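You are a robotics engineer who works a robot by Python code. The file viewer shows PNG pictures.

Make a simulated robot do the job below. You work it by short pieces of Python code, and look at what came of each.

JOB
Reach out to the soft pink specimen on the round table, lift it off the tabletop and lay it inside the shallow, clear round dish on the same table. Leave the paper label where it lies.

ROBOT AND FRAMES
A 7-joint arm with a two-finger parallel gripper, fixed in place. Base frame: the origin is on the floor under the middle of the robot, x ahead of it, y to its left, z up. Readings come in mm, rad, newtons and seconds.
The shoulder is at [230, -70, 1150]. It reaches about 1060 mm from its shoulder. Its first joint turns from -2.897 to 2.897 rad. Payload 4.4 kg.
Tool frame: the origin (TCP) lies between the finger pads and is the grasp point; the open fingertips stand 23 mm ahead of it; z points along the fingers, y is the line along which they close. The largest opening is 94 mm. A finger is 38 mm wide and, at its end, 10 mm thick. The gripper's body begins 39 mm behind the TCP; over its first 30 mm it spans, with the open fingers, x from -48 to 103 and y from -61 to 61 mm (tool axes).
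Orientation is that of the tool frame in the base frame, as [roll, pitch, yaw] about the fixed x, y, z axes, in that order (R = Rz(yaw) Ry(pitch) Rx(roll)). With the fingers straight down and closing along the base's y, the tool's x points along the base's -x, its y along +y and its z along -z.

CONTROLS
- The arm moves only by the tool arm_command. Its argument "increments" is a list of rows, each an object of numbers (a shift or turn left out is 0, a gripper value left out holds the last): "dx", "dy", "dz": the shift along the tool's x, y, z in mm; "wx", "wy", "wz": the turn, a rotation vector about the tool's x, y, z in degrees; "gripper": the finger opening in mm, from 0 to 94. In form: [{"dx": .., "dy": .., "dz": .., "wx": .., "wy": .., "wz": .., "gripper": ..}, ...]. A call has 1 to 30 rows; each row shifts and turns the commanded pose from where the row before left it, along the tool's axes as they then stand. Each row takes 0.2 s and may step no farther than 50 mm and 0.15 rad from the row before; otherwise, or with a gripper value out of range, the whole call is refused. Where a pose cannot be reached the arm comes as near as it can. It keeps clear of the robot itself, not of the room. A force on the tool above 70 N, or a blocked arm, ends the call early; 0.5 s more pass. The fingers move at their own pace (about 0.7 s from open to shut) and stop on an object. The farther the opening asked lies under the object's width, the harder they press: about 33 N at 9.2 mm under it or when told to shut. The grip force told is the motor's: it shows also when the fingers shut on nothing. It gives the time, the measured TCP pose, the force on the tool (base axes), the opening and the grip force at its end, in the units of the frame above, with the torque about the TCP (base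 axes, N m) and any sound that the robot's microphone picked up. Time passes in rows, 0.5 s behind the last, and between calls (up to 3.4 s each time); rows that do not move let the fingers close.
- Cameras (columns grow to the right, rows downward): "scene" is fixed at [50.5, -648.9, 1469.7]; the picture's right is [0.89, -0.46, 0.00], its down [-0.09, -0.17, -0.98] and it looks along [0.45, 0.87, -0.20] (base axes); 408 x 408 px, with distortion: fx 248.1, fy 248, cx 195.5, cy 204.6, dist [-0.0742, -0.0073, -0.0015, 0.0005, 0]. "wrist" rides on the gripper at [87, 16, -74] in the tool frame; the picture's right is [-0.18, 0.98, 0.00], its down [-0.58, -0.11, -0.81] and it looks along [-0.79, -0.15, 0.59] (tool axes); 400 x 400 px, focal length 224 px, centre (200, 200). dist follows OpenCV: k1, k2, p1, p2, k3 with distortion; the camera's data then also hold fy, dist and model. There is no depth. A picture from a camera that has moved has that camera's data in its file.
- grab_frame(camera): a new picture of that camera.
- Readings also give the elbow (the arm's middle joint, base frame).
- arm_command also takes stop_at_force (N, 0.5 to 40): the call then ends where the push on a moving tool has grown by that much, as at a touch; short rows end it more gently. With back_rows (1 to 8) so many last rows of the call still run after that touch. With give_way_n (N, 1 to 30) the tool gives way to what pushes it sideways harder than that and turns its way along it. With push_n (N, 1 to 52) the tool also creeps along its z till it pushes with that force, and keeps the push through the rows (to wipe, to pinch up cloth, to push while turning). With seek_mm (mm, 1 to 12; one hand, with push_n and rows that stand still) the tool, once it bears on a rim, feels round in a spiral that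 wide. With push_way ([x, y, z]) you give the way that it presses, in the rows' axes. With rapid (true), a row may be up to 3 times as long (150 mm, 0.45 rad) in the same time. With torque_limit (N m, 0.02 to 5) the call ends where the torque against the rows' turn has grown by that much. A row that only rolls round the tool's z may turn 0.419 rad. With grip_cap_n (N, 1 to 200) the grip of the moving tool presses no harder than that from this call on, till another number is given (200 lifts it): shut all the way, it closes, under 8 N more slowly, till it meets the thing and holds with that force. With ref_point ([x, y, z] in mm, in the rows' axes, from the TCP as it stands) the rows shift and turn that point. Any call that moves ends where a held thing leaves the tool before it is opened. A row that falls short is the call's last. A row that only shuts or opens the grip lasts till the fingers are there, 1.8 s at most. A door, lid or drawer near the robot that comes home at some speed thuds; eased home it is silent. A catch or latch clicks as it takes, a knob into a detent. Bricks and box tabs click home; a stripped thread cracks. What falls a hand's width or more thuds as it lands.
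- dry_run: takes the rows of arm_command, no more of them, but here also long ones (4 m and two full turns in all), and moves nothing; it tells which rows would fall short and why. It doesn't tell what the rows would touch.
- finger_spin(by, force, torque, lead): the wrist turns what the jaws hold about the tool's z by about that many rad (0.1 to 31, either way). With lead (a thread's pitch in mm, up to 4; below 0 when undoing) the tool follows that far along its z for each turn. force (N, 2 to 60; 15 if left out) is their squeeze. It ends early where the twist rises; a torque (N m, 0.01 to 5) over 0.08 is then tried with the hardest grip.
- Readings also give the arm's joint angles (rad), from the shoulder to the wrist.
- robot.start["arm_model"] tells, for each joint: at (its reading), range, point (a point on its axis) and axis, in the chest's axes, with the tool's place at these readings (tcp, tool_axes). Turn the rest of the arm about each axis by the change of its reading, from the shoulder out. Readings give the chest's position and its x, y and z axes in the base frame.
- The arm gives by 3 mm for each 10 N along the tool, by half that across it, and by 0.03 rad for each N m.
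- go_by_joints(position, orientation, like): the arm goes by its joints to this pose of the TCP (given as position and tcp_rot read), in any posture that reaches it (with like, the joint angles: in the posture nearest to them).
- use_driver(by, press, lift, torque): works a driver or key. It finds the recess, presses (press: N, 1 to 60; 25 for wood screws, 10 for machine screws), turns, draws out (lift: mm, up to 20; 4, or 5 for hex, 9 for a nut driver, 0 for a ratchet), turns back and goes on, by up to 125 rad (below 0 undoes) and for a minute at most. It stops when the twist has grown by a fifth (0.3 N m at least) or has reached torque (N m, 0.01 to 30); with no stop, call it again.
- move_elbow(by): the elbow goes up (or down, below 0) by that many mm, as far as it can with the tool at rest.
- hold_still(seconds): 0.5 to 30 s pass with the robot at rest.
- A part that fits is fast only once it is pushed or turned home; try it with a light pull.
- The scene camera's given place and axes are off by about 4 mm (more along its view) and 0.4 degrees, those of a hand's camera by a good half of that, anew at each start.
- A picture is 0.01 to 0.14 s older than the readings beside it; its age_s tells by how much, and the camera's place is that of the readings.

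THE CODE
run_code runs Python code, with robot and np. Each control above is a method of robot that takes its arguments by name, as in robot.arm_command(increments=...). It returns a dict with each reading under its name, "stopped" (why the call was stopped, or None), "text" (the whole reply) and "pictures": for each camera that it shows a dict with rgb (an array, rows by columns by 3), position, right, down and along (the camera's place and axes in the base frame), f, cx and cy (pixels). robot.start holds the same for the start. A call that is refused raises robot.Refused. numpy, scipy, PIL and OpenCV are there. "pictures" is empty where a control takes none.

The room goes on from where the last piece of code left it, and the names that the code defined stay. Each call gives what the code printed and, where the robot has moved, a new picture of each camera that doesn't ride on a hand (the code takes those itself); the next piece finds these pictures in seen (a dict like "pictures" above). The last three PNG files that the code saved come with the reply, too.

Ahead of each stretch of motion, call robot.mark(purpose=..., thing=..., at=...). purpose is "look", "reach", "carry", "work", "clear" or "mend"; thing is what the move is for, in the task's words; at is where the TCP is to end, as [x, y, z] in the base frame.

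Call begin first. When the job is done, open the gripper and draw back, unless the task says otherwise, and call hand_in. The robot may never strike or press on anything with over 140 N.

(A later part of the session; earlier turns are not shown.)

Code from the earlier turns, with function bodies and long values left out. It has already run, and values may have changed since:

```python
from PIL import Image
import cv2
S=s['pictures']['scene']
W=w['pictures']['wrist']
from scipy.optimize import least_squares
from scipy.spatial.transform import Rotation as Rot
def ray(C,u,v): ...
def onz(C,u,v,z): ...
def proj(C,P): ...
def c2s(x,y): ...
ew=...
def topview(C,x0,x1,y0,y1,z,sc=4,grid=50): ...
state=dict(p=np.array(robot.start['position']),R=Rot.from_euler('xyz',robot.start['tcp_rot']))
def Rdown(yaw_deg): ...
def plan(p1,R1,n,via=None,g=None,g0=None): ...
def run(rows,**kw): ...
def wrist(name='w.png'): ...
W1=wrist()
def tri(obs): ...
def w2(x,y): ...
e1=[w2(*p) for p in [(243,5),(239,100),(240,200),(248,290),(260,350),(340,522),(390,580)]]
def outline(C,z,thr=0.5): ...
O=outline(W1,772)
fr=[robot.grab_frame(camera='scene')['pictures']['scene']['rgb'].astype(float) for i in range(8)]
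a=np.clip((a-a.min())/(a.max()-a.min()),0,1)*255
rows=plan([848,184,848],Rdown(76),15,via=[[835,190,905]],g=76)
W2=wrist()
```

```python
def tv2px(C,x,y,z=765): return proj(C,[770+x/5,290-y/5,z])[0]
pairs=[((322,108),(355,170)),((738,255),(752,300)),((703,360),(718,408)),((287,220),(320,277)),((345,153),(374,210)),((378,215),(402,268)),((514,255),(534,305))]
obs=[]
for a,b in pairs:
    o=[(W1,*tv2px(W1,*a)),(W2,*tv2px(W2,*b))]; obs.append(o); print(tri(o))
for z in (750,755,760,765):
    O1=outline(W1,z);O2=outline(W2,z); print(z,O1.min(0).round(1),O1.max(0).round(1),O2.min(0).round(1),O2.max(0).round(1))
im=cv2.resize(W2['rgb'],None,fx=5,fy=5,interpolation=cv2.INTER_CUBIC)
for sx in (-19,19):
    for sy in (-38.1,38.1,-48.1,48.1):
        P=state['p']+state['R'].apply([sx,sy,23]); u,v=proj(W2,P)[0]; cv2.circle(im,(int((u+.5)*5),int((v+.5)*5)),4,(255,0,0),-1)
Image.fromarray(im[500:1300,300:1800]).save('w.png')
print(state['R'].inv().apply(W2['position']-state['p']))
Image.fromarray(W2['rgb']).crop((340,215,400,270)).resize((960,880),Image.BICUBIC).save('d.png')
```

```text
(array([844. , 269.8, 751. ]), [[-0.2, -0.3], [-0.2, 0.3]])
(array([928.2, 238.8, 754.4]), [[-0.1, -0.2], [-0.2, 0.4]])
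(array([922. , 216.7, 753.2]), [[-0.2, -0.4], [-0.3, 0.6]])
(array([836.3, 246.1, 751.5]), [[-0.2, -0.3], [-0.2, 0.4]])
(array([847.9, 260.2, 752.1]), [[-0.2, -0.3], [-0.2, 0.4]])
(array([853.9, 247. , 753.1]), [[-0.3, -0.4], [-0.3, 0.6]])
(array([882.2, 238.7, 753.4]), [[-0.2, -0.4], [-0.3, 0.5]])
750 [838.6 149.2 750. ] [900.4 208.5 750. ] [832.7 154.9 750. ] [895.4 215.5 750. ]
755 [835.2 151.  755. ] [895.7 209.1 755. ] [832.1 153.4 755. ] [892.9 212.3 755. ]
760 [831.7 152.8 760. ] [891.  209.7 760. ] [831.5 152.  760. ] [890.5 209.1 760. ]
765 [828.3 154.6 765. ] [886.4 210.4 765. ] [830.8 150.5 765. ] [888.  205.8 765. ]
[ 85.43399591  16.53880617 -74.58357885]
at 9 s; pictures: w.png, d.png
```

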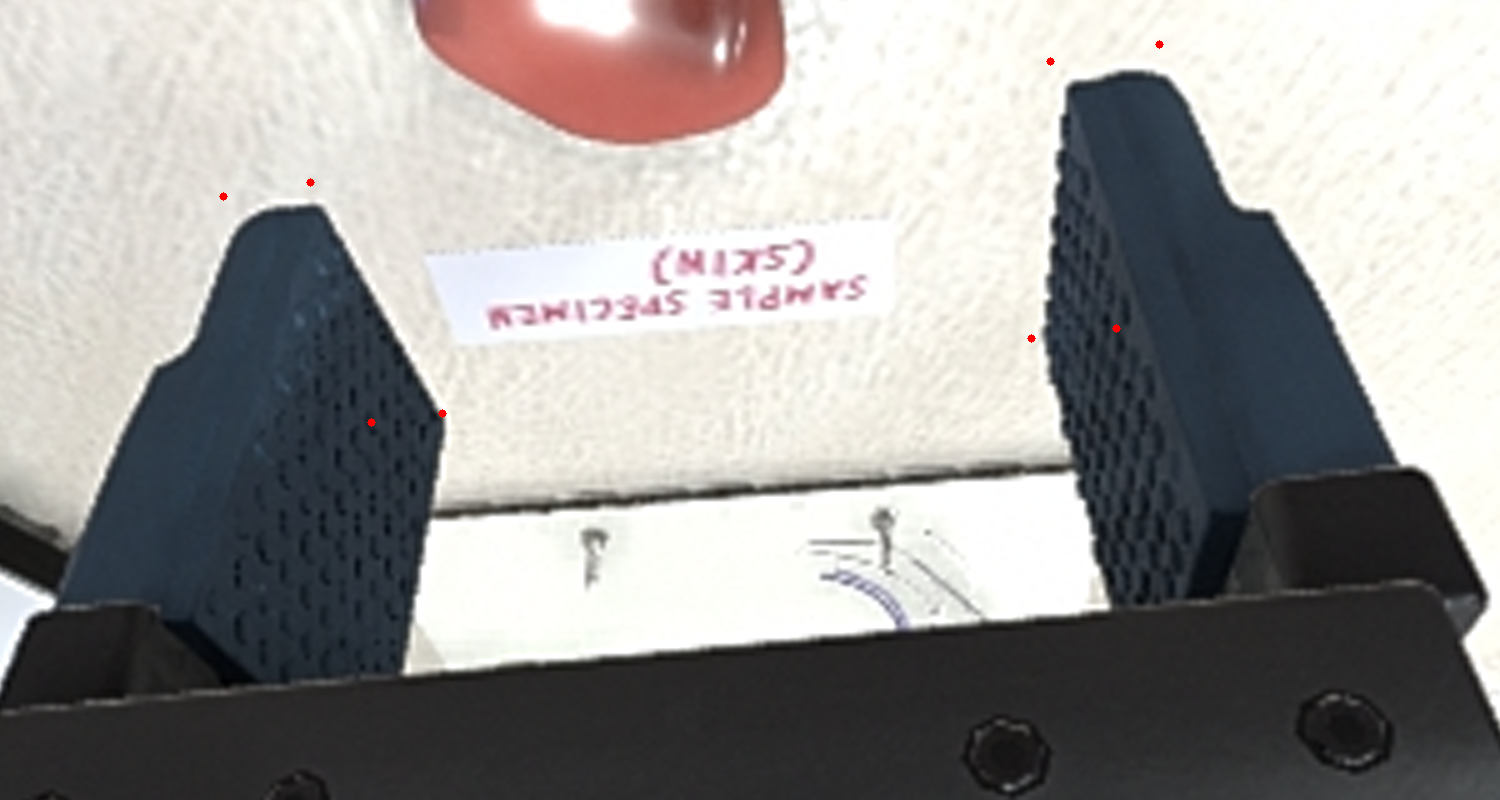

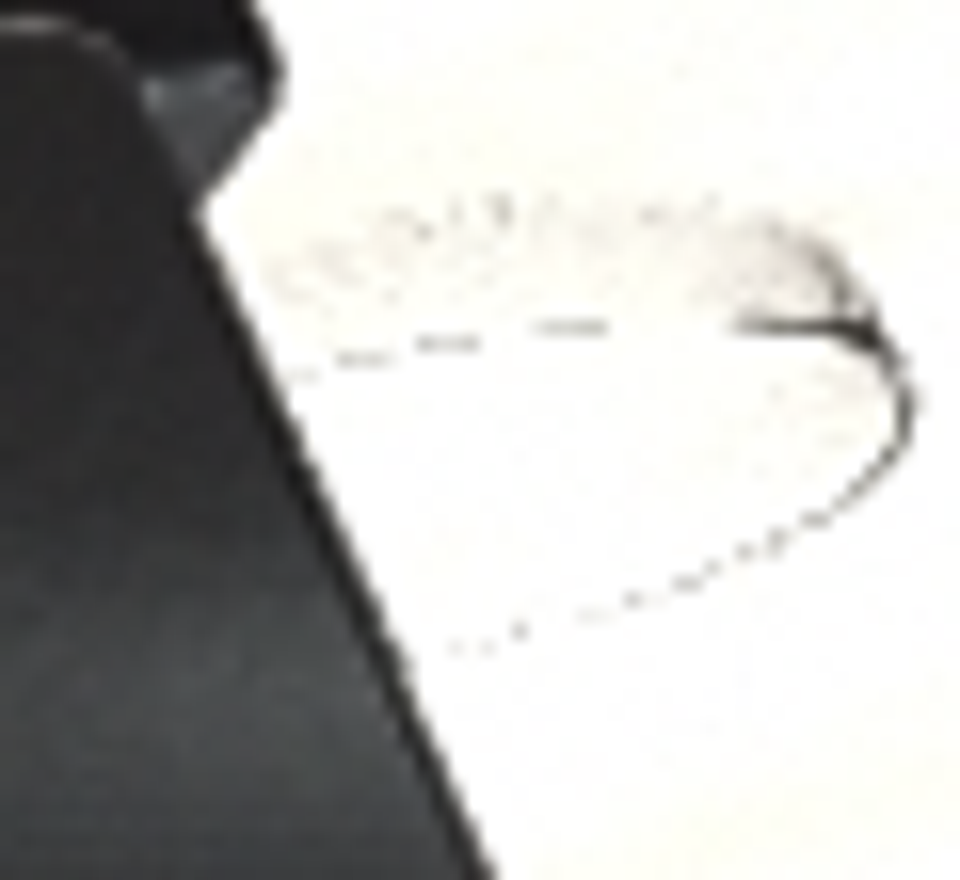

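```python
def d2(x,y): return (340+x/16-.5,215+y/16-.5)
top=[d2(*p) for p in [(303,376),(360,360),(448,344),(570,328),(780,326),(865,338),(907,410),(870,478),(815,520),(745,553),(685,585),(632,600),(520,632),(470,648)]]
bot=[d2(*p) for p in [(320,245),(410,218),(500,205),(650,205),(770,225),(825,265)]]
def circ(P):
    r=least_squares(lambda q:np.linalg.norm(P[:,:2]-q[:2],axis=1)-q[2],[*P[:,:2].mean(0),45]); return r.x.round(1),np.std(r.fun).round(2)
for z in (762,765,768,771,774): print(z,circ(np.array([onz(W2,*p,z) for p in top])))
print('bot',circ(np.array([onz(W2,*p,752) for p in bot])),np.array([onz(W2,*p,752) for p in bot]).round())
# camera in tool frame
Ri=state['R'].inv()
CT=dict(position=Ri.apply(W2['position']-state['p']),right=Ri.apply(W2['right']),down=Ri.apply(W2['down']),along=Ri.apply(W2['along']),f=224.,cx=200.,cy=200.)
def f2(x,y): return ((x+300)/5-.5,(y+500)/5-.5)
for p in [(320,207),(445,420),(1067,88),(1045,345)]: print(onz(CT,*f2(*p),23).round(1))
for p in [(272,359),(340,465),(733,286),(713,420)]: print(onz(CT,*w2(*p),23).round(1))
O2=outline(W2,760); T=Ri.apply(O2-state['p']); print(T.min(0),T.max(0)); 
M=cv2.moments(T[:,:2].astype('f4')); print(M['m10']/M['m00'],M['m01']/M['m00'], 'tip',T[T[:,1].argmin()],'flat',T[T[:,1].argmax()])
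for a in range(0,180,5):
    d=np.array([np.cos(np.radians(a)),np.sin(np.radians(a)),0]); print(a,np.ptp(O2@d).round(1),np.ptp(outline(W1,760)@d).round(1),end=' | ')
```

```text
762 (array([704.4, 531.9,  42.7]), np.float64(0.61))
765 (array([706.4, 523.9,  41.9]), np.float64(0.6))
768 (array([708.4, 515.9,  41.1]), np.float64(0.58))
771 (array([710.4, 507.9,  40.3]), np.float64(0.57))
774 (array([712.4, 499.9,  39.5]), np.float64(0.56))
bot (array([704.3, 521.1,  37.9]), np.float64(0.56)) [[713. 485. 752.]
 [706. 482. 752.]
 [698. 483. 752.]
 [685. 489. 752.]
 [674. 498. 752.]
 [668. 510. 752.]]
[ 15.8 -38.5  23. ]
[-20.3 -38.2  23. ]
[15.8 39.8 23. ]
[-20.4  39.8  23. ]
[ 15.9 -47.4  23. ]
[-20.6 -47.5  23. ]
[15.8 49.1 23. ]
[-21.3  49.5  23. ]
[-27.41548561 -43.76525777  86.7686608 ] [29.37398507 12.80737637 87.05246053]
1.0228285506286199 -12.648298570308206 tip [ -2.25124136 -43.76525777  86.91578286] flat [10.92441059 12.80737637 86.9481337 ]
0 59.0 59.3 | 5 59.6 59.9 | 10 60.1 60.1 | 15 60.2 60.0 | 20 60.1 59.9 | 25 59.7 59.5 | 30 59.1 59.1 | 35 59.4 59.3 | 40 59.6 59.4 | 45 59.4 59.3 | 50 59.4 59.1 | 55 59.0 58.6 | 60 58.6 58.0 | 65 58.2 57.5 | 70 57.6 57.1 | 75 57.0 56.5 | 80 56.4 56.2 | 85 56.6 56.3 | 90 57.1 56.9 | 95 57.4 57.5 | 100 57.7 57.8 | 105 57.7 57.9 | 110 57.7 58.0 | 115 57.6 58.0 | 120 57.6 58.2 | 125 57.7 58.7 | 130 57.9 59.2 | 135 57.9 59.4 | 140 57.7 59.3 | 145 57.3 59.0 | 150 57.1 58.7 | 155 56.5 58.1 | 160 55.6 57.2 | 165 56.3 57.0 | 170 57.4 57.7 | 175 58.2 58.7 |
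at 9 s; pictures: none, as the robot has not moved
```

```python
G=state['p']+state['R'].apply([0.8,-16.6,87]); print(G)
robot.mark(purpose='reach',thing='soft pink specimen',at=[float(G[0]),float(G[1]),777])
rows=plan([G[0],G[1],789],Rdown(72),8,via=[[G[0],G[1],825]])
r=run(rows)
W3=wrist()
Image.fromarray(topview(W3,770,950,110,290,760,5,20)).save('t.png')
```

```text
[863.26933799 178.70735446 759.91494069]
time: 11.9
position: [864.4, 177.3, 789.4]
tcp_rot: [-3.138, 0.001, -1.887]
force: [-0.3, 0.5, -0.2]
ft_torque: [-0.01, -0.01, 0.0]
gripper_width: 76.2
finger_force: 0.0
joint angles: [0.012, 1.25, 0.602, 1.496, -0.97, 0.71, -0.222]
elbow: [686.5, -54.3, 1264.5]
joints allow a turn about the tool's z of: [4.538, -2.967]
chest position: [231.9, -0.6, 1149.5]
chest axes: [[1.0, 0.0, -0.0017], [0.0, 1.0, 0.0], [0.0017, 0.0, 1.0]]
stopped None
at 12 s; pictures: scene, w.png, t.png
```

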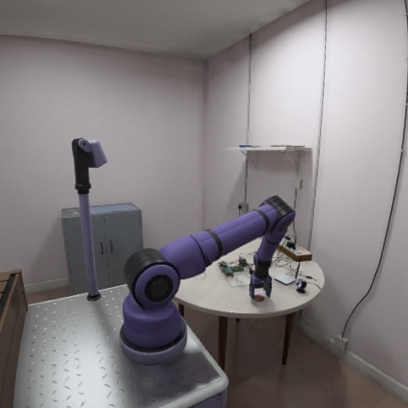

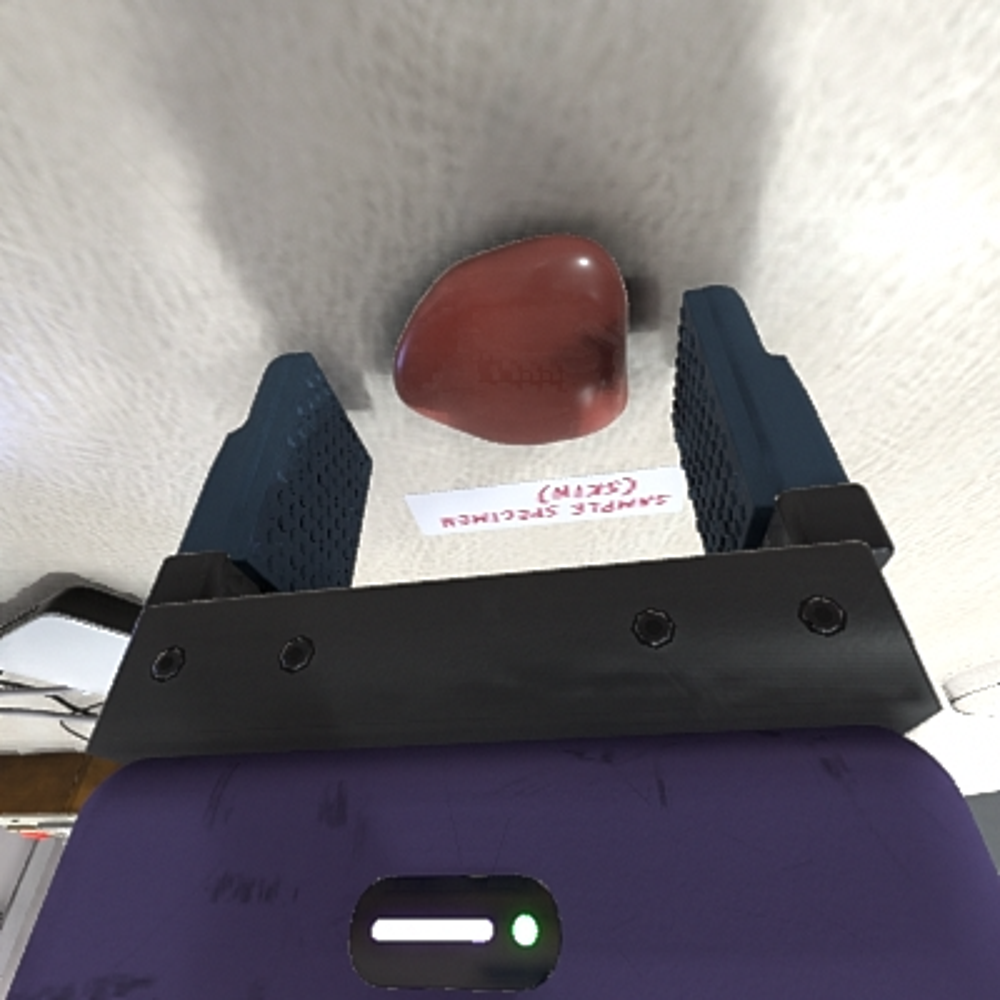

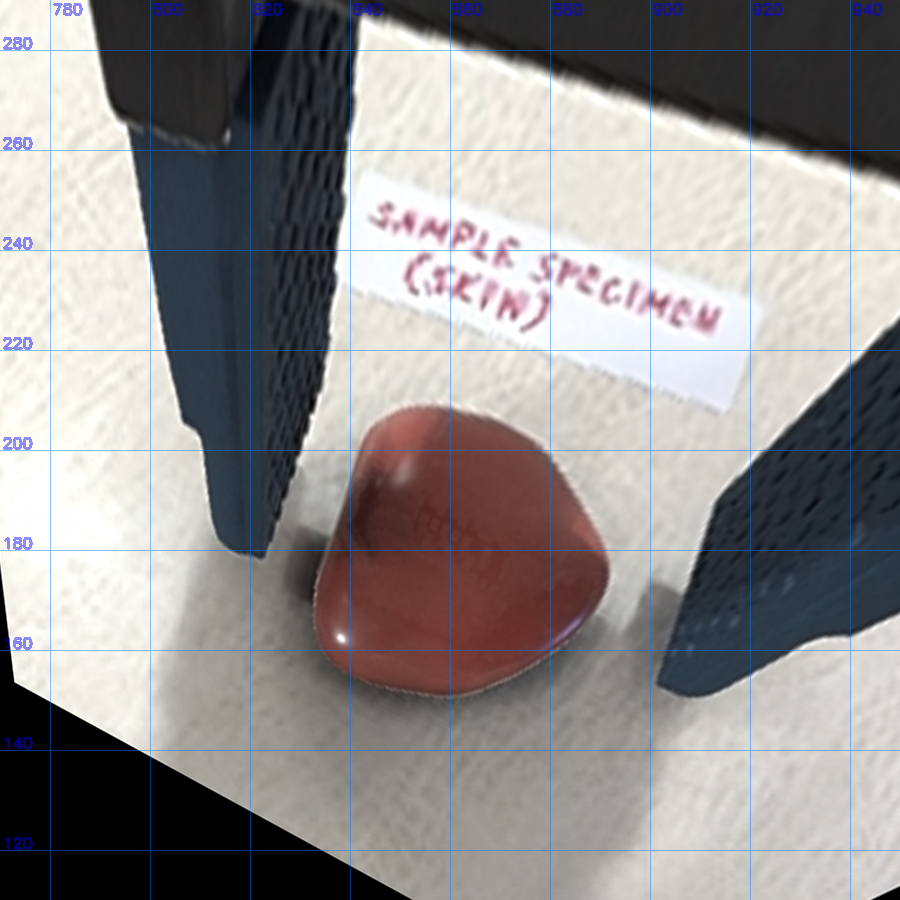

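```python
pose={1:(np.array([749.6,224.2,928.5]),Rot.from_euler('xyz',[3.141,-0.002,-3.142])),2:(np.array([847.4,183.9,846.9]),Rot.from_euler('xyz',[-3.141,-0.005,-1.813])),3:(state['p'].copy(),state['R'])}
def gtv(C,z,x0=825,x1=935,y0=208,y1=275,sc=4):
    xs=np.arange(x0,x1,1/sc); ys=np.arange(y1,y0,-1/sc); X,Y=np.meshgrid(xs,ys)
    P=np.stack([X.ravel(),Y.ravel(),np.full(X.size,z)],1)-C['position']; a=P@C['along']
    u=(224*(P@C['right'])/a+C['cx']).reshape(X.shape).astype('f4'); v=(224*(P@C['down'])/a+C['cy']).reshape(X.shape).astype('f4')
    im=cv2.remap(C['rgb'],u,v,cv2.INTER_CUBIC).astype('f4'); return cv2.GaussianBlur(im[...,0]-im[...,1],(0,0),2)
for z in (748,750,752,754,756):
    B=gtv(W2,z); T_=B[40:-70,70:-50]; out=[]
    for C in (W1,W3):
        m=cv2.matchTemplate(gtv(C,z),T_,cv2.TM_CCOEFF_NORMED); _,mx,_,l=cv2.minMaxLoc(m); out.append(((l[0]-70)/4,-(l[1]-40)/4,round(mx,2)))
    print(z,out)
Ri=state['R'].inv()
for z in (758,760,762):
    T=Ri.apply(outline(W3,z)-state['p']); M=cv2.moments(T[:,:2].astype('f4')); print(z,T.min(0).round(1),T.max(0).round(1),round(M['m10']/M['m00'],1),round(M['m01']/M['m00'],1),'tip',T[T[:,1].argmin()].round(1))
print(W3['position'],W3['along'],Ri.apply(W3['position']-state['p']),Ri.apply(W3['along']),CT['along'])
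```

```text
748 [(3.25, -3.0, 0.96), (1.5, 0.75, 0.97)]
750 [(2.5, -1.5, 0.96), (1.5, -0.25, 0.97)]
752 [(1.5, 0.25, 0.96), (1.25, -1.25, 0.97)]
754 [(0.5, 1.75, 0.96), (1.0, -2.25, 0.96)]
756 [(-0.5, 3.5, 0.95), (0.75, -3.25, 0.95)]
758 [-30.  -27.1  31.3] [27.9 28.5 31.5] -1.5 3.7 tip [ -5.2 -27.1  31.5]
760 [-27.8 -26.3  29.3] [29.  28.2 29.5] 0.2 3.9 tip [ -3.5 -26.3  29.5]
762 [-25.6 -25.5  27.3] [30.1 28.  27.5] 1.8 4.2 tip [ -1.7 -25.5  27.5]
[822.7 101.5 862.4] [ 0.3902  0.7069 -0.5899] [ 84.93606463  15.79913688 -73.14220533] [-0.79260042 -0.14891373  0.59123171] [-0.79158343 -0.14762573  0.59293711]
at 12 s; pictures: none, as the robot has not moved
```

```python
P=state['p']+state['R'].apply([0.3,0.3,0]); P[2]=776.8
rows=plan(P,Rdown(72),4)
r=run(rows,stop_at_force=4)
if r['stopped'] is None:
    r=run([dict(gripper=0)],grip_cap_n=6)
W4=wrist()
```

```text
time: 13.2
position: [862.8, 179.6, 777.5]
tcp_rot: [3.138, 0.003, -1.887]
force: [-0.3, -0.5, 0.2]
ft_torque: [-0.02, 0.0, 0.01]
gripper_width: 76.2
finger_force: 0.0
joint angles: [0.005, 1.271, 0.597, 1.478, -0.969, 0.705, -0.227]
elbow: [683.7, -47.3, 1255.9]
joints allow a turn about the tool's z of: [4.538, -2.793]
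chest position: [231.9, -0.6, 1149.5]
chest axes: [[1.0, 0.0, -0.0016], [0.0, 1.0, 0.0], [0.0016, 0.0, 1.0]]
stopped None
time: 15.5
position: [863.2, 179.6, 777.1]
tcp_rot: [3.138, 0.001, -1.887]
force: [0.1, 0.1, 1.0]
mean force: [-0.09, 0.0, 0.16]
ft_torque: [0.01, 0.03, -0.01]
gripper_width: 49.3
finger_force: 3.5
joint angles: [0.003, 1.272, 0.595, 1.475, -0.965, 0.709, -0.229]
elbow: [685.8, -49.9, 1257.1]
joints allow a turn about the tool's z of: [4.538, -2.793]
chest position: [231.9, -0.6, 1149.5]
chest axes: [[1.0, 0.0, -0.0016], [0.0, 1.0, 0.0], [0.0016, 0.0, 1.0]]
stopped None
at 15 s; pictures: scene, w.png
```

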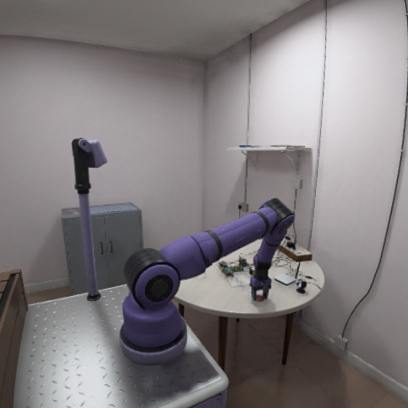

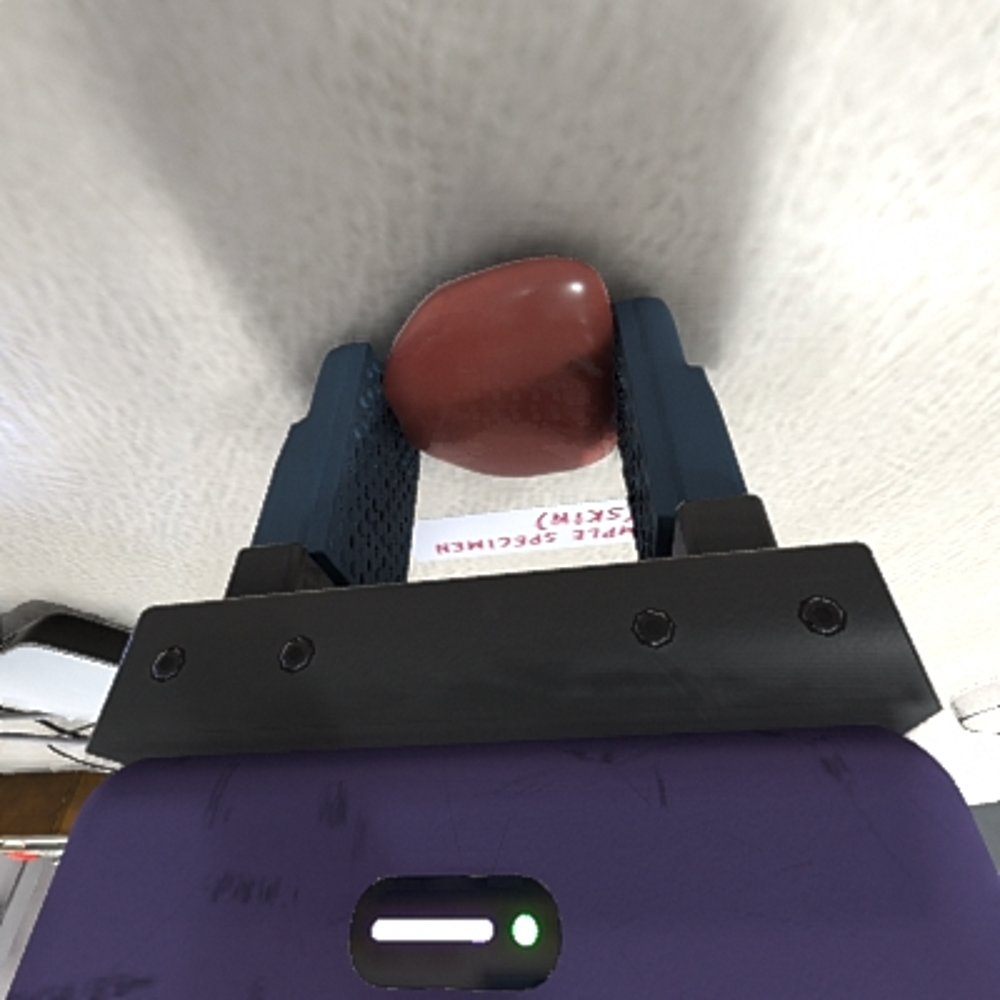

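```python
zg=state['p'][2]
robot.mark(purpose='carry',thing='soft pink specimen',at=[706,523,780])
rows=plan([859,189,825],Rdown(72),7,via=[[863,179.6,810]])
r=run(rows)
W5=wrist()
```

```text
time: 17.5
position: [859.6, 189.5, 826.2]
tcp_rot: [-3.139, -0.002, -1.885]
force: [1.2, 0.4, -1.6]
ft_torque: [-0.04, -0.02, 0.02]
gripper_width: 40.4
finger_force: 3.8
joint angles: [0.005, 1.189, 0.618, 1.525, -0.929, 0.74, -0.223]
elbow: [677.2, -49.8, 1290.6]
joints allow a turn about the tool's z of: [4.538, -2.967]
chest position: [231.9, -0.6, 1149.5]
chest axes: [[1.0, 0.0, -0.0016], [0.0, 1.0, 0.0], [0.0016, 0.0, 1.0]]
stopped None
at 18 s; pictures: scene, w.png
```

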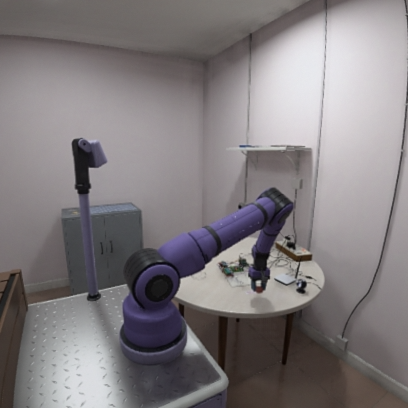

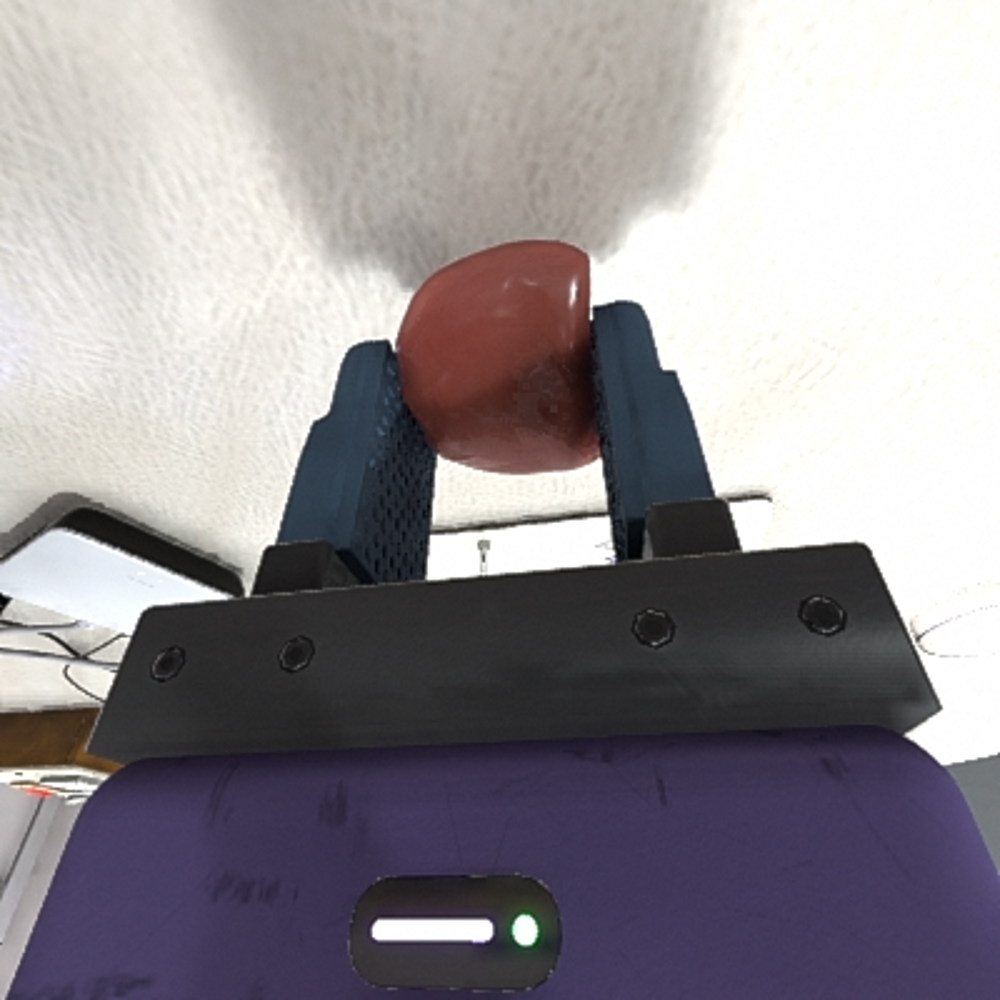

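```python
g=robot.grab_frame(camera='wrist'); print(g['text'],g['taken'])
W6=g['pictures']['wrist']
Image.fromarray(np.hstack([W5['rgb'][80:220,110:300],W6['rgb'][80:220,110:300]])).resize((1520,560),Image.BICUBIC).save('w.png')
Sx=robot.grab_frame(camera='scene')['pictures']['scene']
Image.fromarray(Sx['rgb']).crop((228,265,288,310)).resize((1200,900),Image.BICUBIC).save('s.png')
```

```text
taken
at 18 s; pictures: w.png, s.png
```

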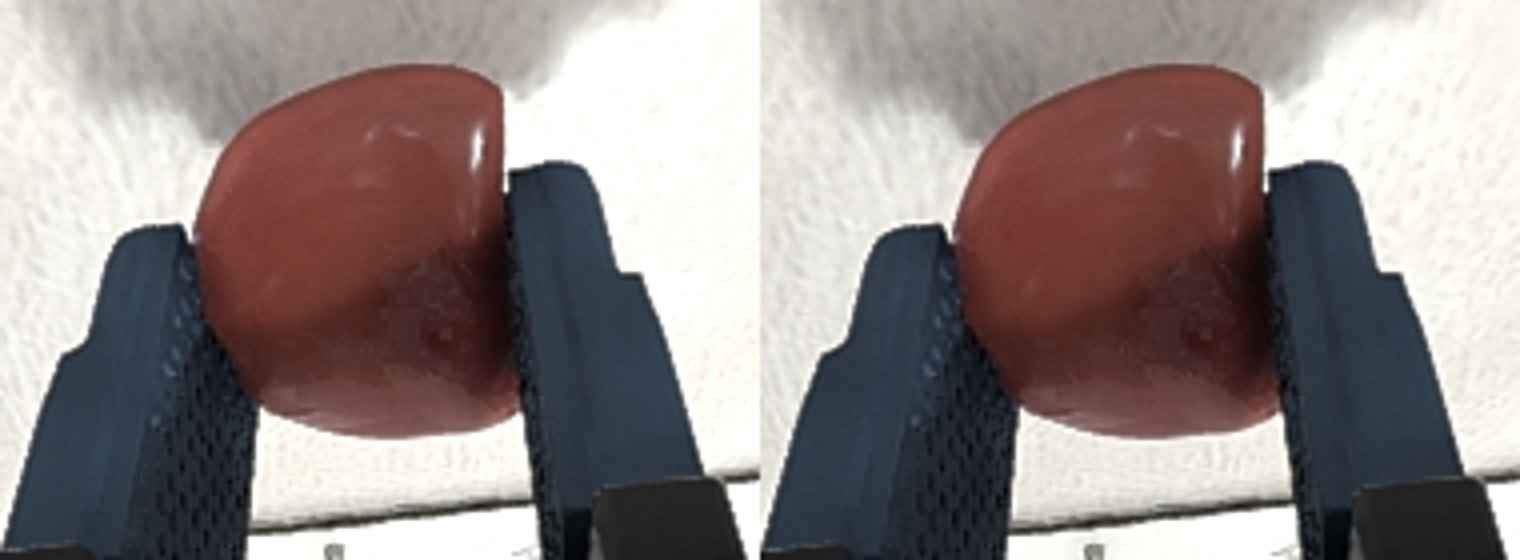

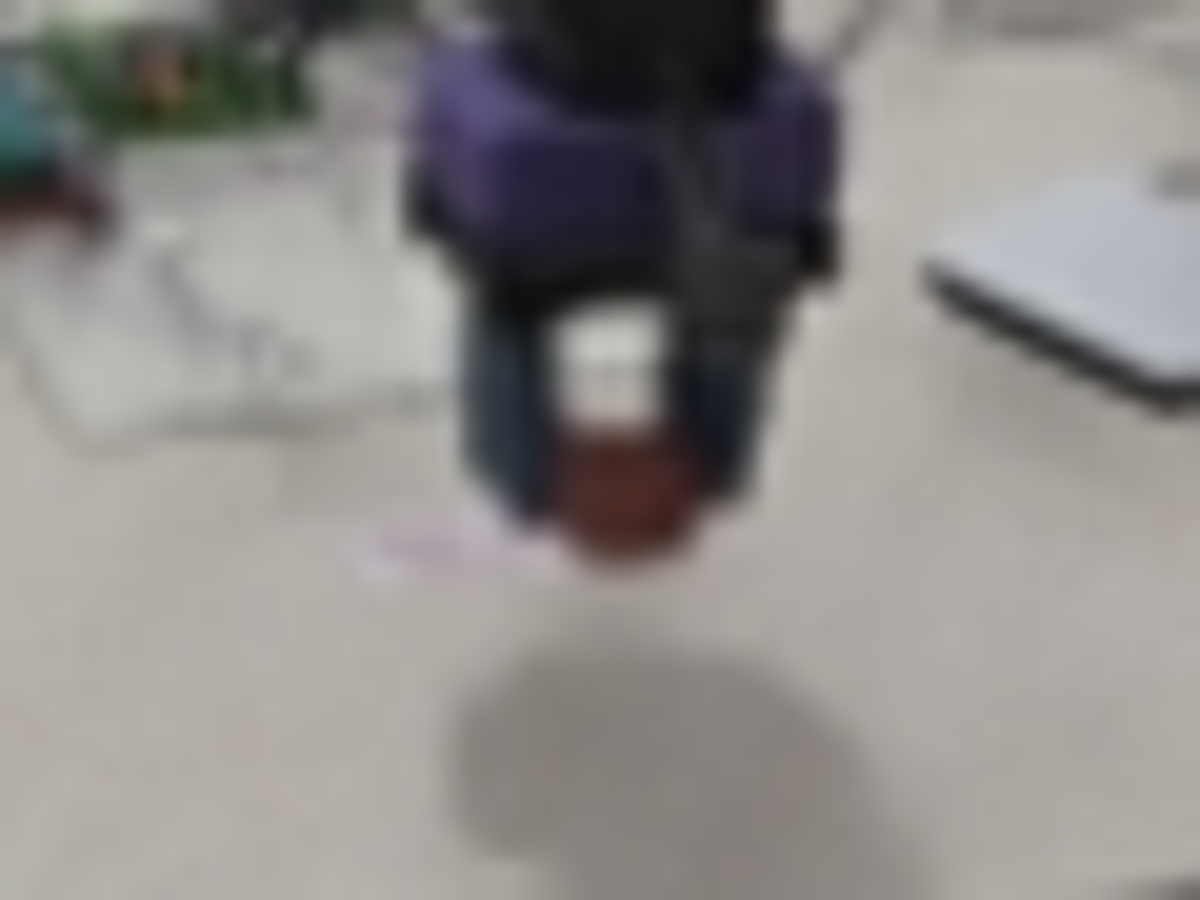

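```python
rows=plan([706,523,826],Rdown(72),17,via=[[790,320,865]])
print(robot.dry_run(increments=rows)['text'])
r=run(rows)
W7=wrist()
Image.fromarray(topview(W7,630,790,440,600,765,6,20)).save('t.png')
```

```text
every row is in reach
time: 21.4
position: [704.5, 521.7, 824.3]
tcp_rot: [-3.138, 0.004, -1.885]
force: [0.6, 0.1, 0.5]
ft_torque: [0.03, 0.01, 0.01]
gripper_width: 37.4
finger_force: 3.7
joint angles: [-0.552, 1.307, 0.663, 1.215, -0.869, 0.895, 0.129]
elbow: [609.1, 191.0, 1239.7]
joints allow a turn about the tool's z of: [3.84, -3.142]
chest position: [232.0, 0.6, 1149.0]
chest axes: [[1.0, 0.0001, -0.0015], [-0.0001, 1.0, -0.0007], [0.0015, 0.0007, 1.0]]
stopped None
at 21 s; pictures: scene, w.png, t.png
```

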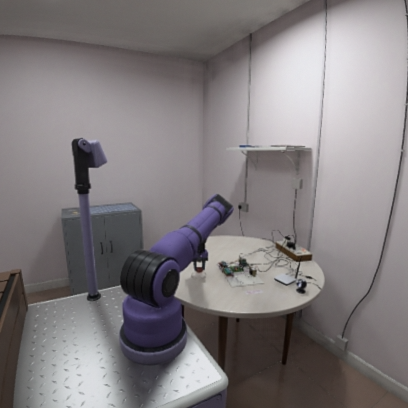

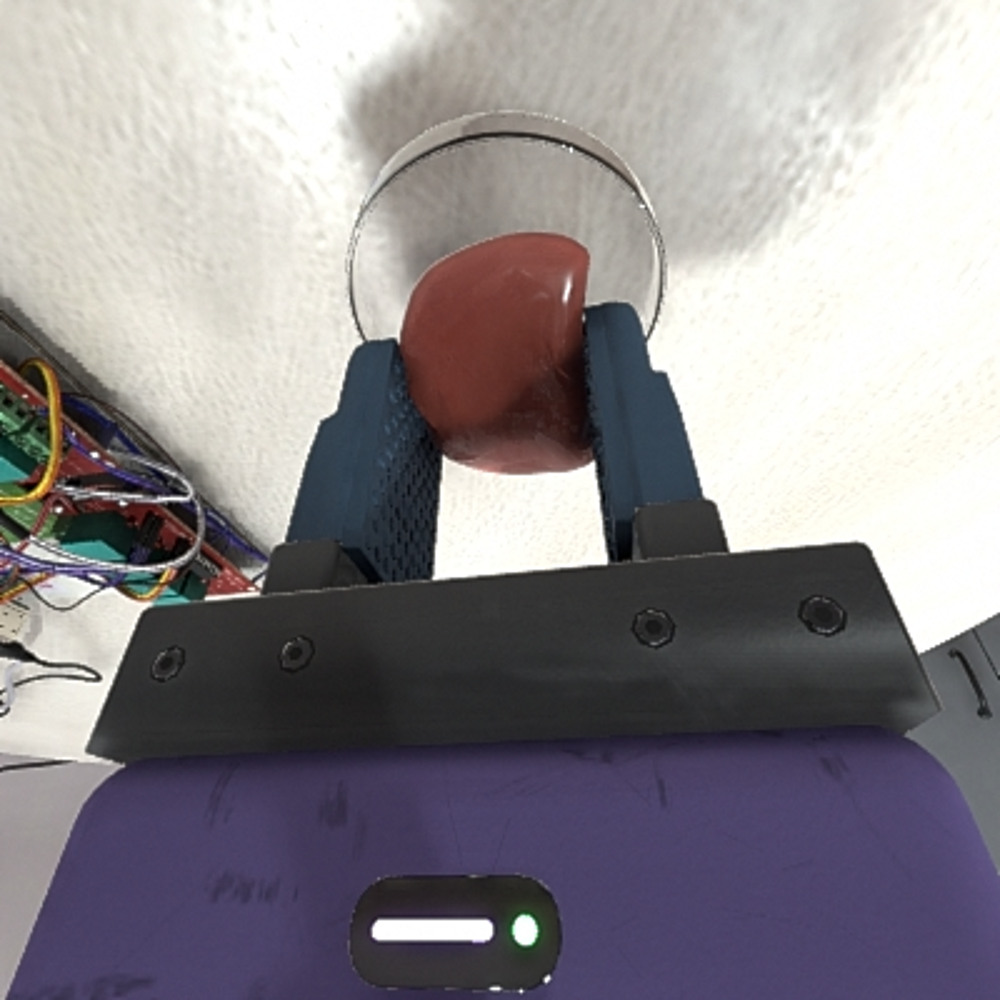

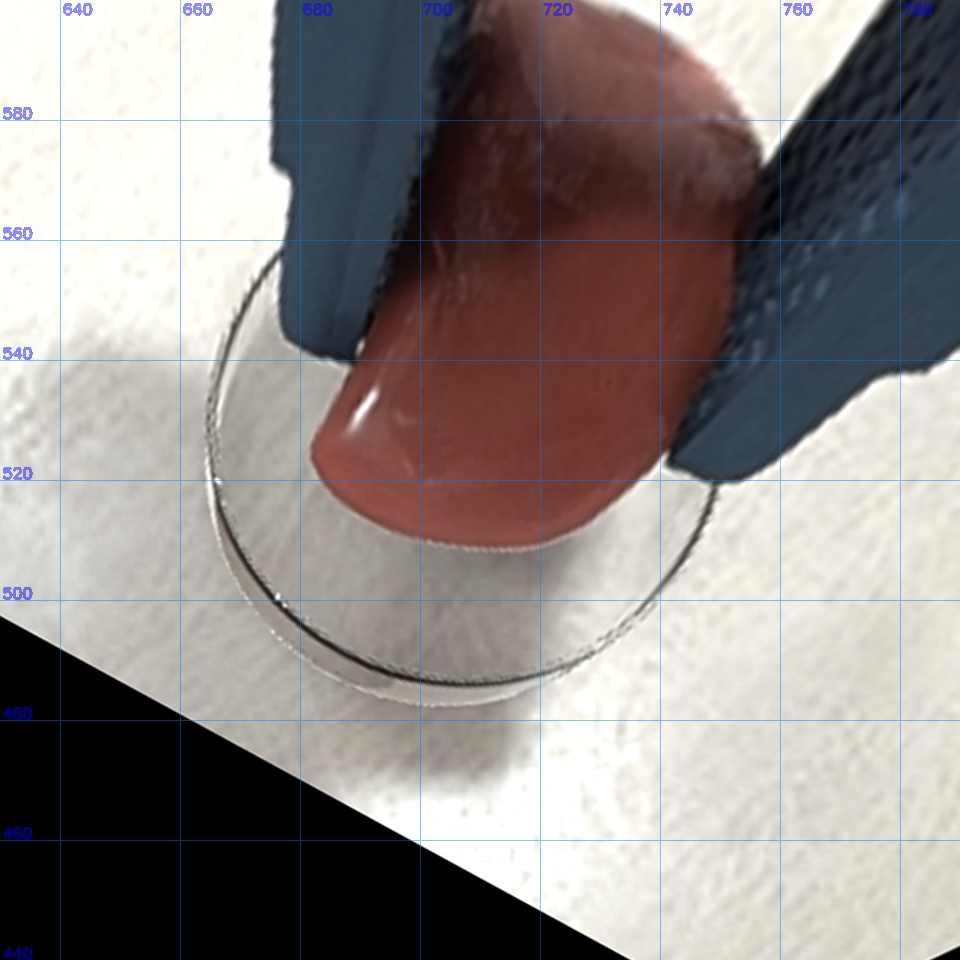

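```python
pts=[(280,253),(235,325),(211,420),(218,500),(250,565),(300,622),(380,670),(470,685),(560,668),(650,600),(700,530),(716,487)]
px=[proj(W7,[630+x/6,600-y/6,765])[0] for x,y in pts]
pb=[proj(W7,[630+x/6,600-y/6,765])[0] for x,y in [(212,520),(235,582),(272,633),(330,678),(400,702),(450,706),(520,696)]]
for z in (761,763,765,767): print(z,circ(np.array([onz(W7,*p,z) for p in px])),circ(np.array([onz(W2,*p,z) for p in top])))
for z in (749,751,753): print('bot',z,circ(np.array([onz(W7,*p,z) for p in pb])))
Ri=state['R'].inv()
print(Ri.apply(W7['position']-state['p']))
for dz in (14,18,22):
    T=Ri.apply(outline(W7,state['p'][2]-dz)-state['p']); print(dz,T.min(0).round(1),T.max(0).round(1))
Sx=robot.grab_frame(camera='scene')['pictures']['scene']
Image.fromarray(Sx['rgb']).crop((175,250,225,290)).resize((1200,960),Image.BICUBIC).save('s.png')
W8=robot.grab_frame(camera='wrist')['pictures']['wrist']
Image.fromarray(W8['rgb'][30:220,110:300]).resize((1140,1140),Image.BICUBIC).save('w.png')
```

```text
761 (array([708.9, 530.9,  43.8]), np.float64(0.28)) (array([703.7, 534.6,  42.9]), np.float64(0.61))
763 (array([708.2, 529.7,  43.2]), np.float64(0.28)) (array([705. , 529.2,  42.4]), np.float64(0.6))
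765 (array([707.6, 528.5,  42.5]), np.float64(0.28)) (array([706.4, 523.9,  41.9]), np.float64(0.6))
767 (array([706.9, 527.2,  41.9]), np.float64(0.27)) (array([707.7, 518.6,  41.3]), np.float64(0.59))
bot 749 (array([709.2, 531.3,  44.8]), np.float64(0.11))
bot 751 (array([708.6, 530.1,  44.2]), np.float64(0.11))
bot 753 (array([707.9, 529. ,  43.6]), np.float64(0.11))
[ 84.20538988  15.48312468 -75.3935353 ]
14 [-24.3 -18.9  13.8] [36.7 20.3 14.1]
18 [-29.2 -20.5  17.8] [34.6 20.6 18.1]
22 [-34.  -22.   21.8] [32.5 20.8 22.2]
at 21 s; pictures: s.png, w.png
```

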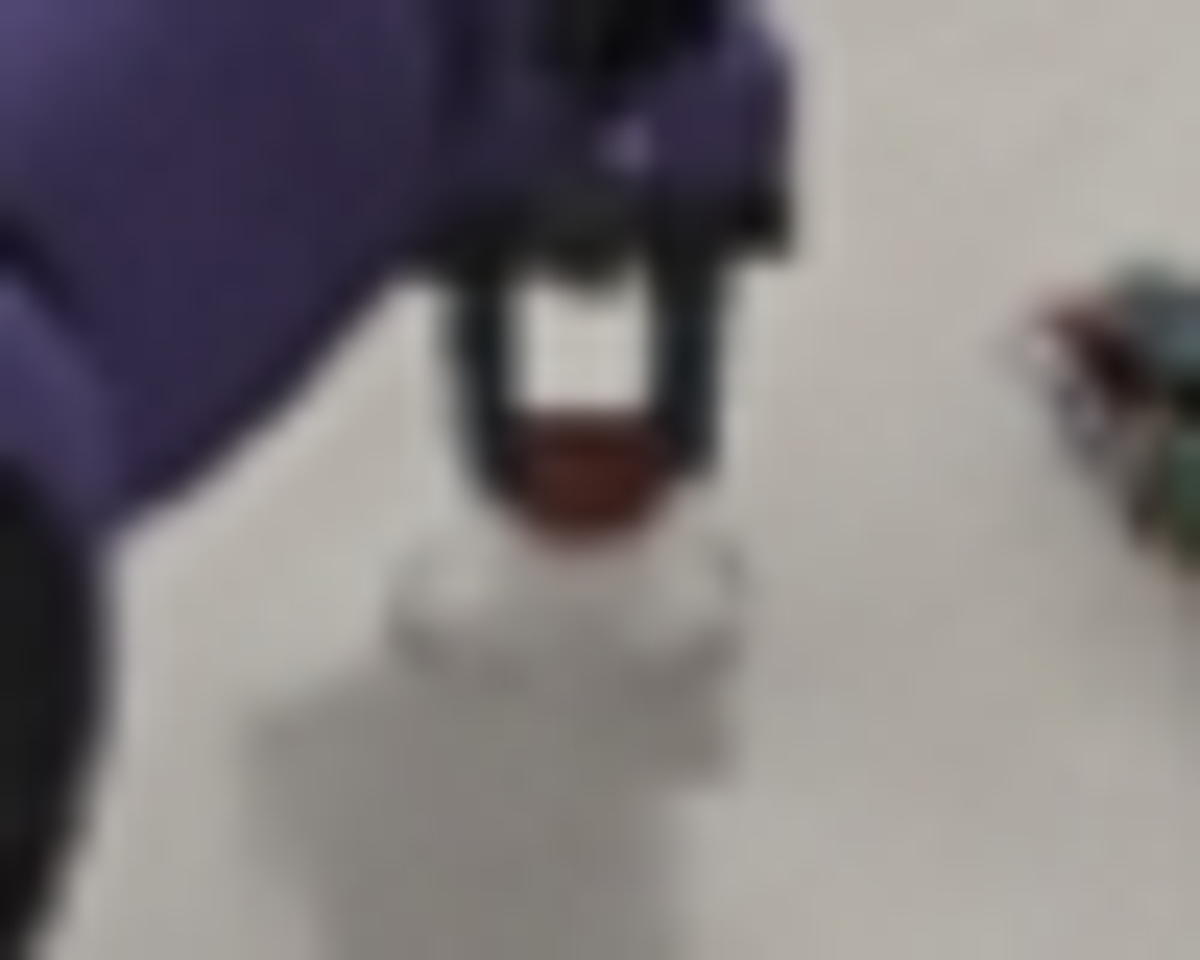

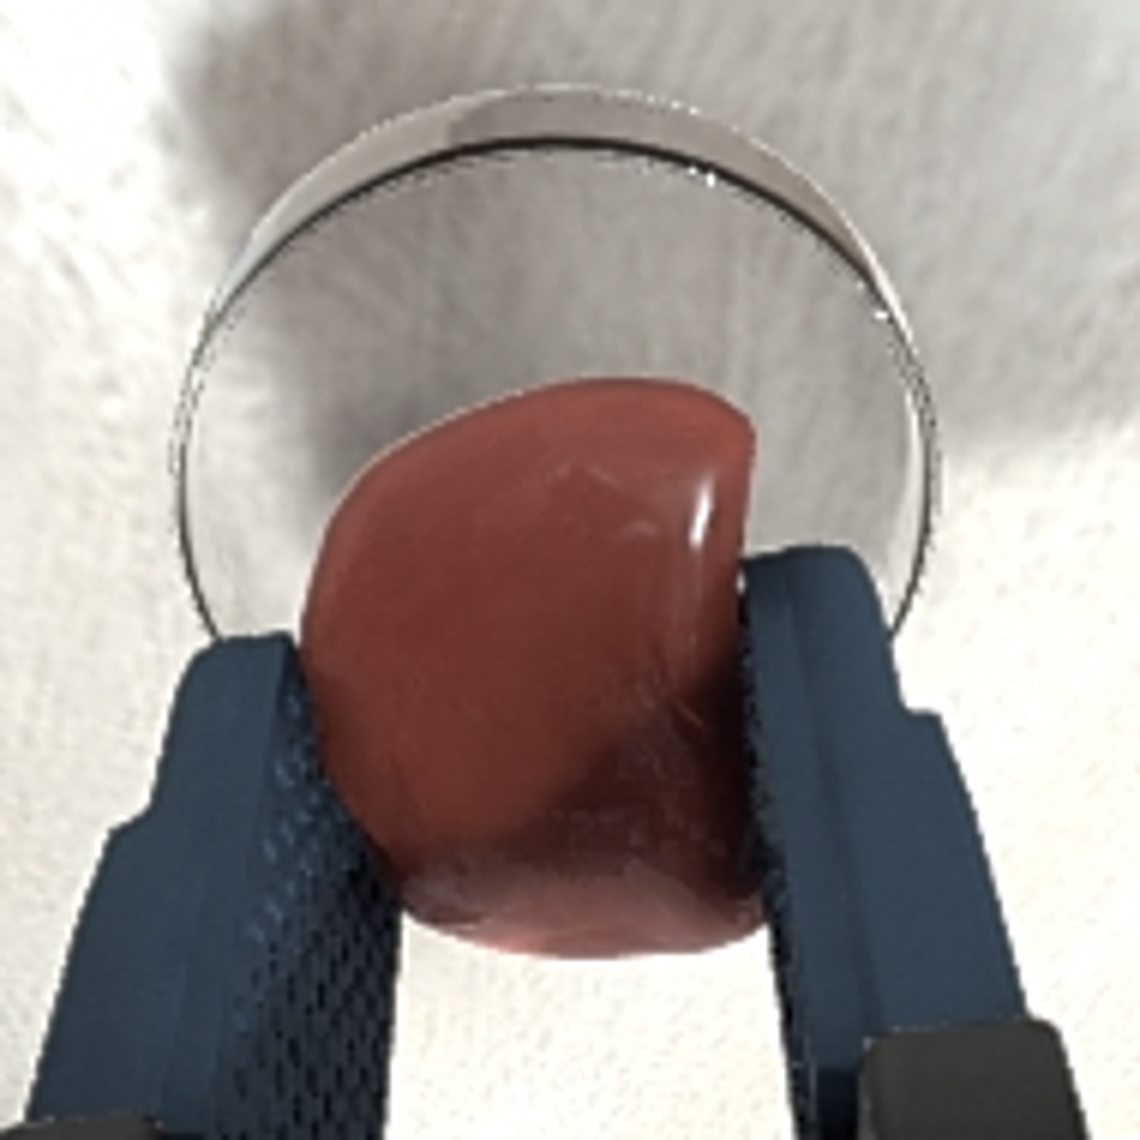

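```python
D=np.array([708.8,529.4,779.5])
robot.mark(purpose='carry',thing='soft pink specimen',at=D.tolist())
rows=plan(D,Rdown(72),9,via=[[D[0],D[1],808]])
r=run(rows,stop_at_force=4)
W9=wrist()
Image.fromarray(topview(W9,630,790,450,610,763,6,20)).save('t.png')
```

```text
time: 24.3
position: [709.2, 530.3, 782.9]
tcp_rot: [3.137, 0.001, -1.884]
force: [1.0, 1.0, 0.5]
ft_torque: [0.01, 0.01, 0.05]
gripper_width: 35.6
finger_force: 6.0
joint angles: [-0.579, 1.388, 0.648, 1.129, -0.866, 0.887, 0.098]
elbow: [605.5, 203.4, 1202.7]
joints allow a turn about the tool's z of: [3.84, -3.142]
chest position: [231.9, 0.6, 1149.0]
chest axes: [[1.0, 0.0, -0.0014], [0.0, 1.0, -0.0007], [0.0014, 0.0007, 1.0]]
stopped in row 9: the force on the tool changed by as much as was asked; the commanded pose now lies on the row's line, as far along as the tool got
stopped stopped in row 9: the force on the tool changed by as much as was asked; the commanded pose now lies on the row's line, as far along as the tool got
at 24 s; pictures: scene, w.png, t.png
```

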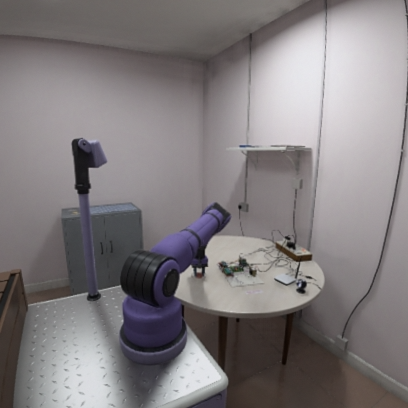

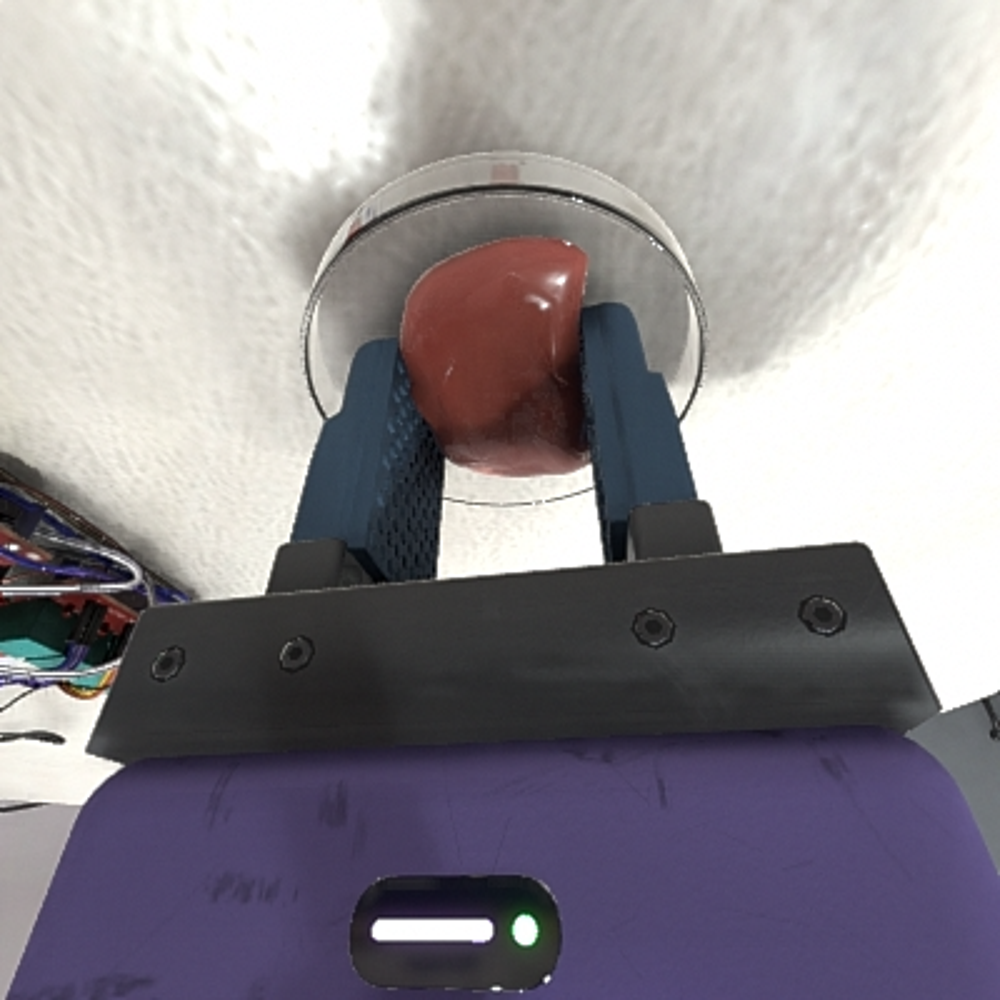

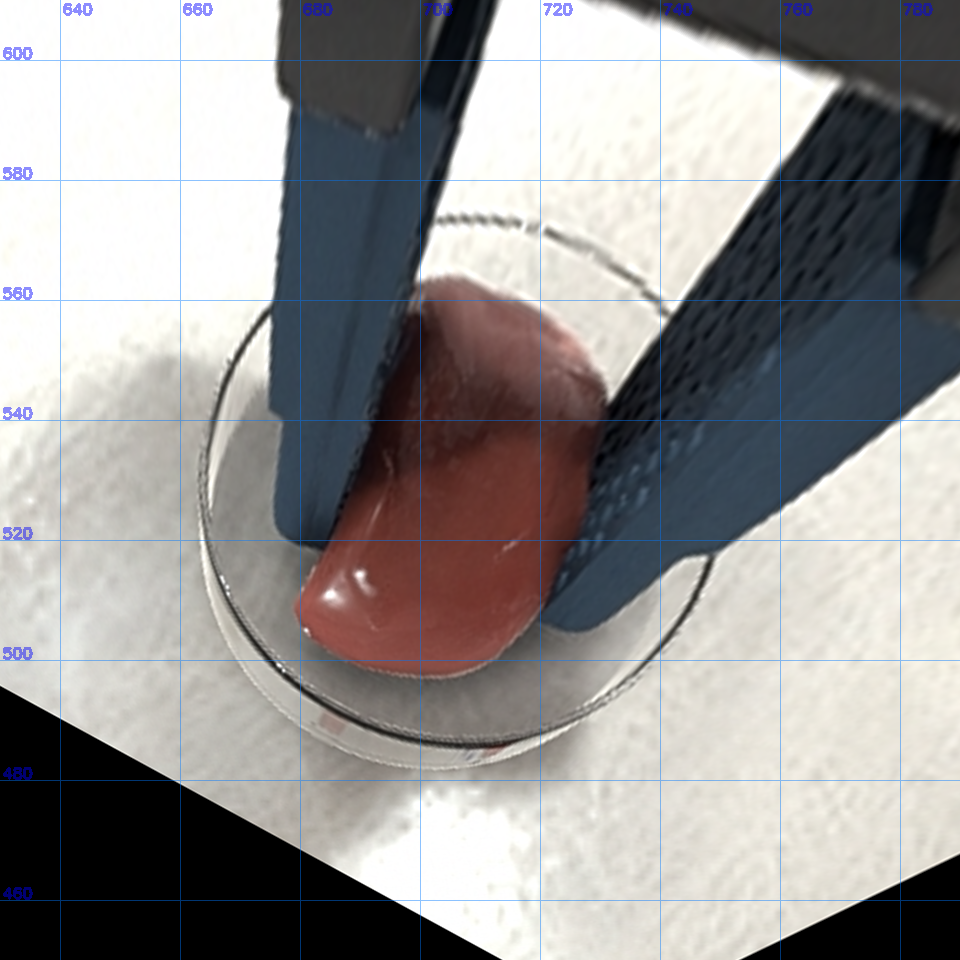

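```python
robot.mark(purpose='clear',thing='soft pink specimen',at=[708.3,530.6,782.9])
rows=[dict(dy=0.3,gripper=39),dict(dy=0.3,gripper=42.5),dict(dy=0.3,gripper=46),dict(gripper=49.5),dict(gripper=53)]
r=run(rows)
W10=wrist()
Image.fromarray(topview(W10,630,790,450,610,763,6,20)).save('t.png')
```

```text
time: 26.7
position: [708.7, 529.0, 783.6]
tcp_rot: [3.136, 0.004, -1.886]
force: [-0.7, 0.7, 0.9]
mean force: [-0.23, 0.59, 0.85]
ft_torque: [0.01, 0.04, 0.01]
gripper_width: 51.4
finger_force: 0.1
joint angles: [-0.576, 1.386, 0.646, 1.134, -0.864, 0.878, 0.098]
elbow: [605.0, 201.7, 1202.5]
joints allow a turn about the tool's z of: [3.84, -3.142]
chest position: [232.0, 0.6, 1149.0]
chest axes: [[1.0, 0.0, -0.0014], [0.0, 1.0, -0.0007], [0.0014, 0.0007, 1.0]]
stopped None
at 27 s; pictures: scene, w.png, t.png
```

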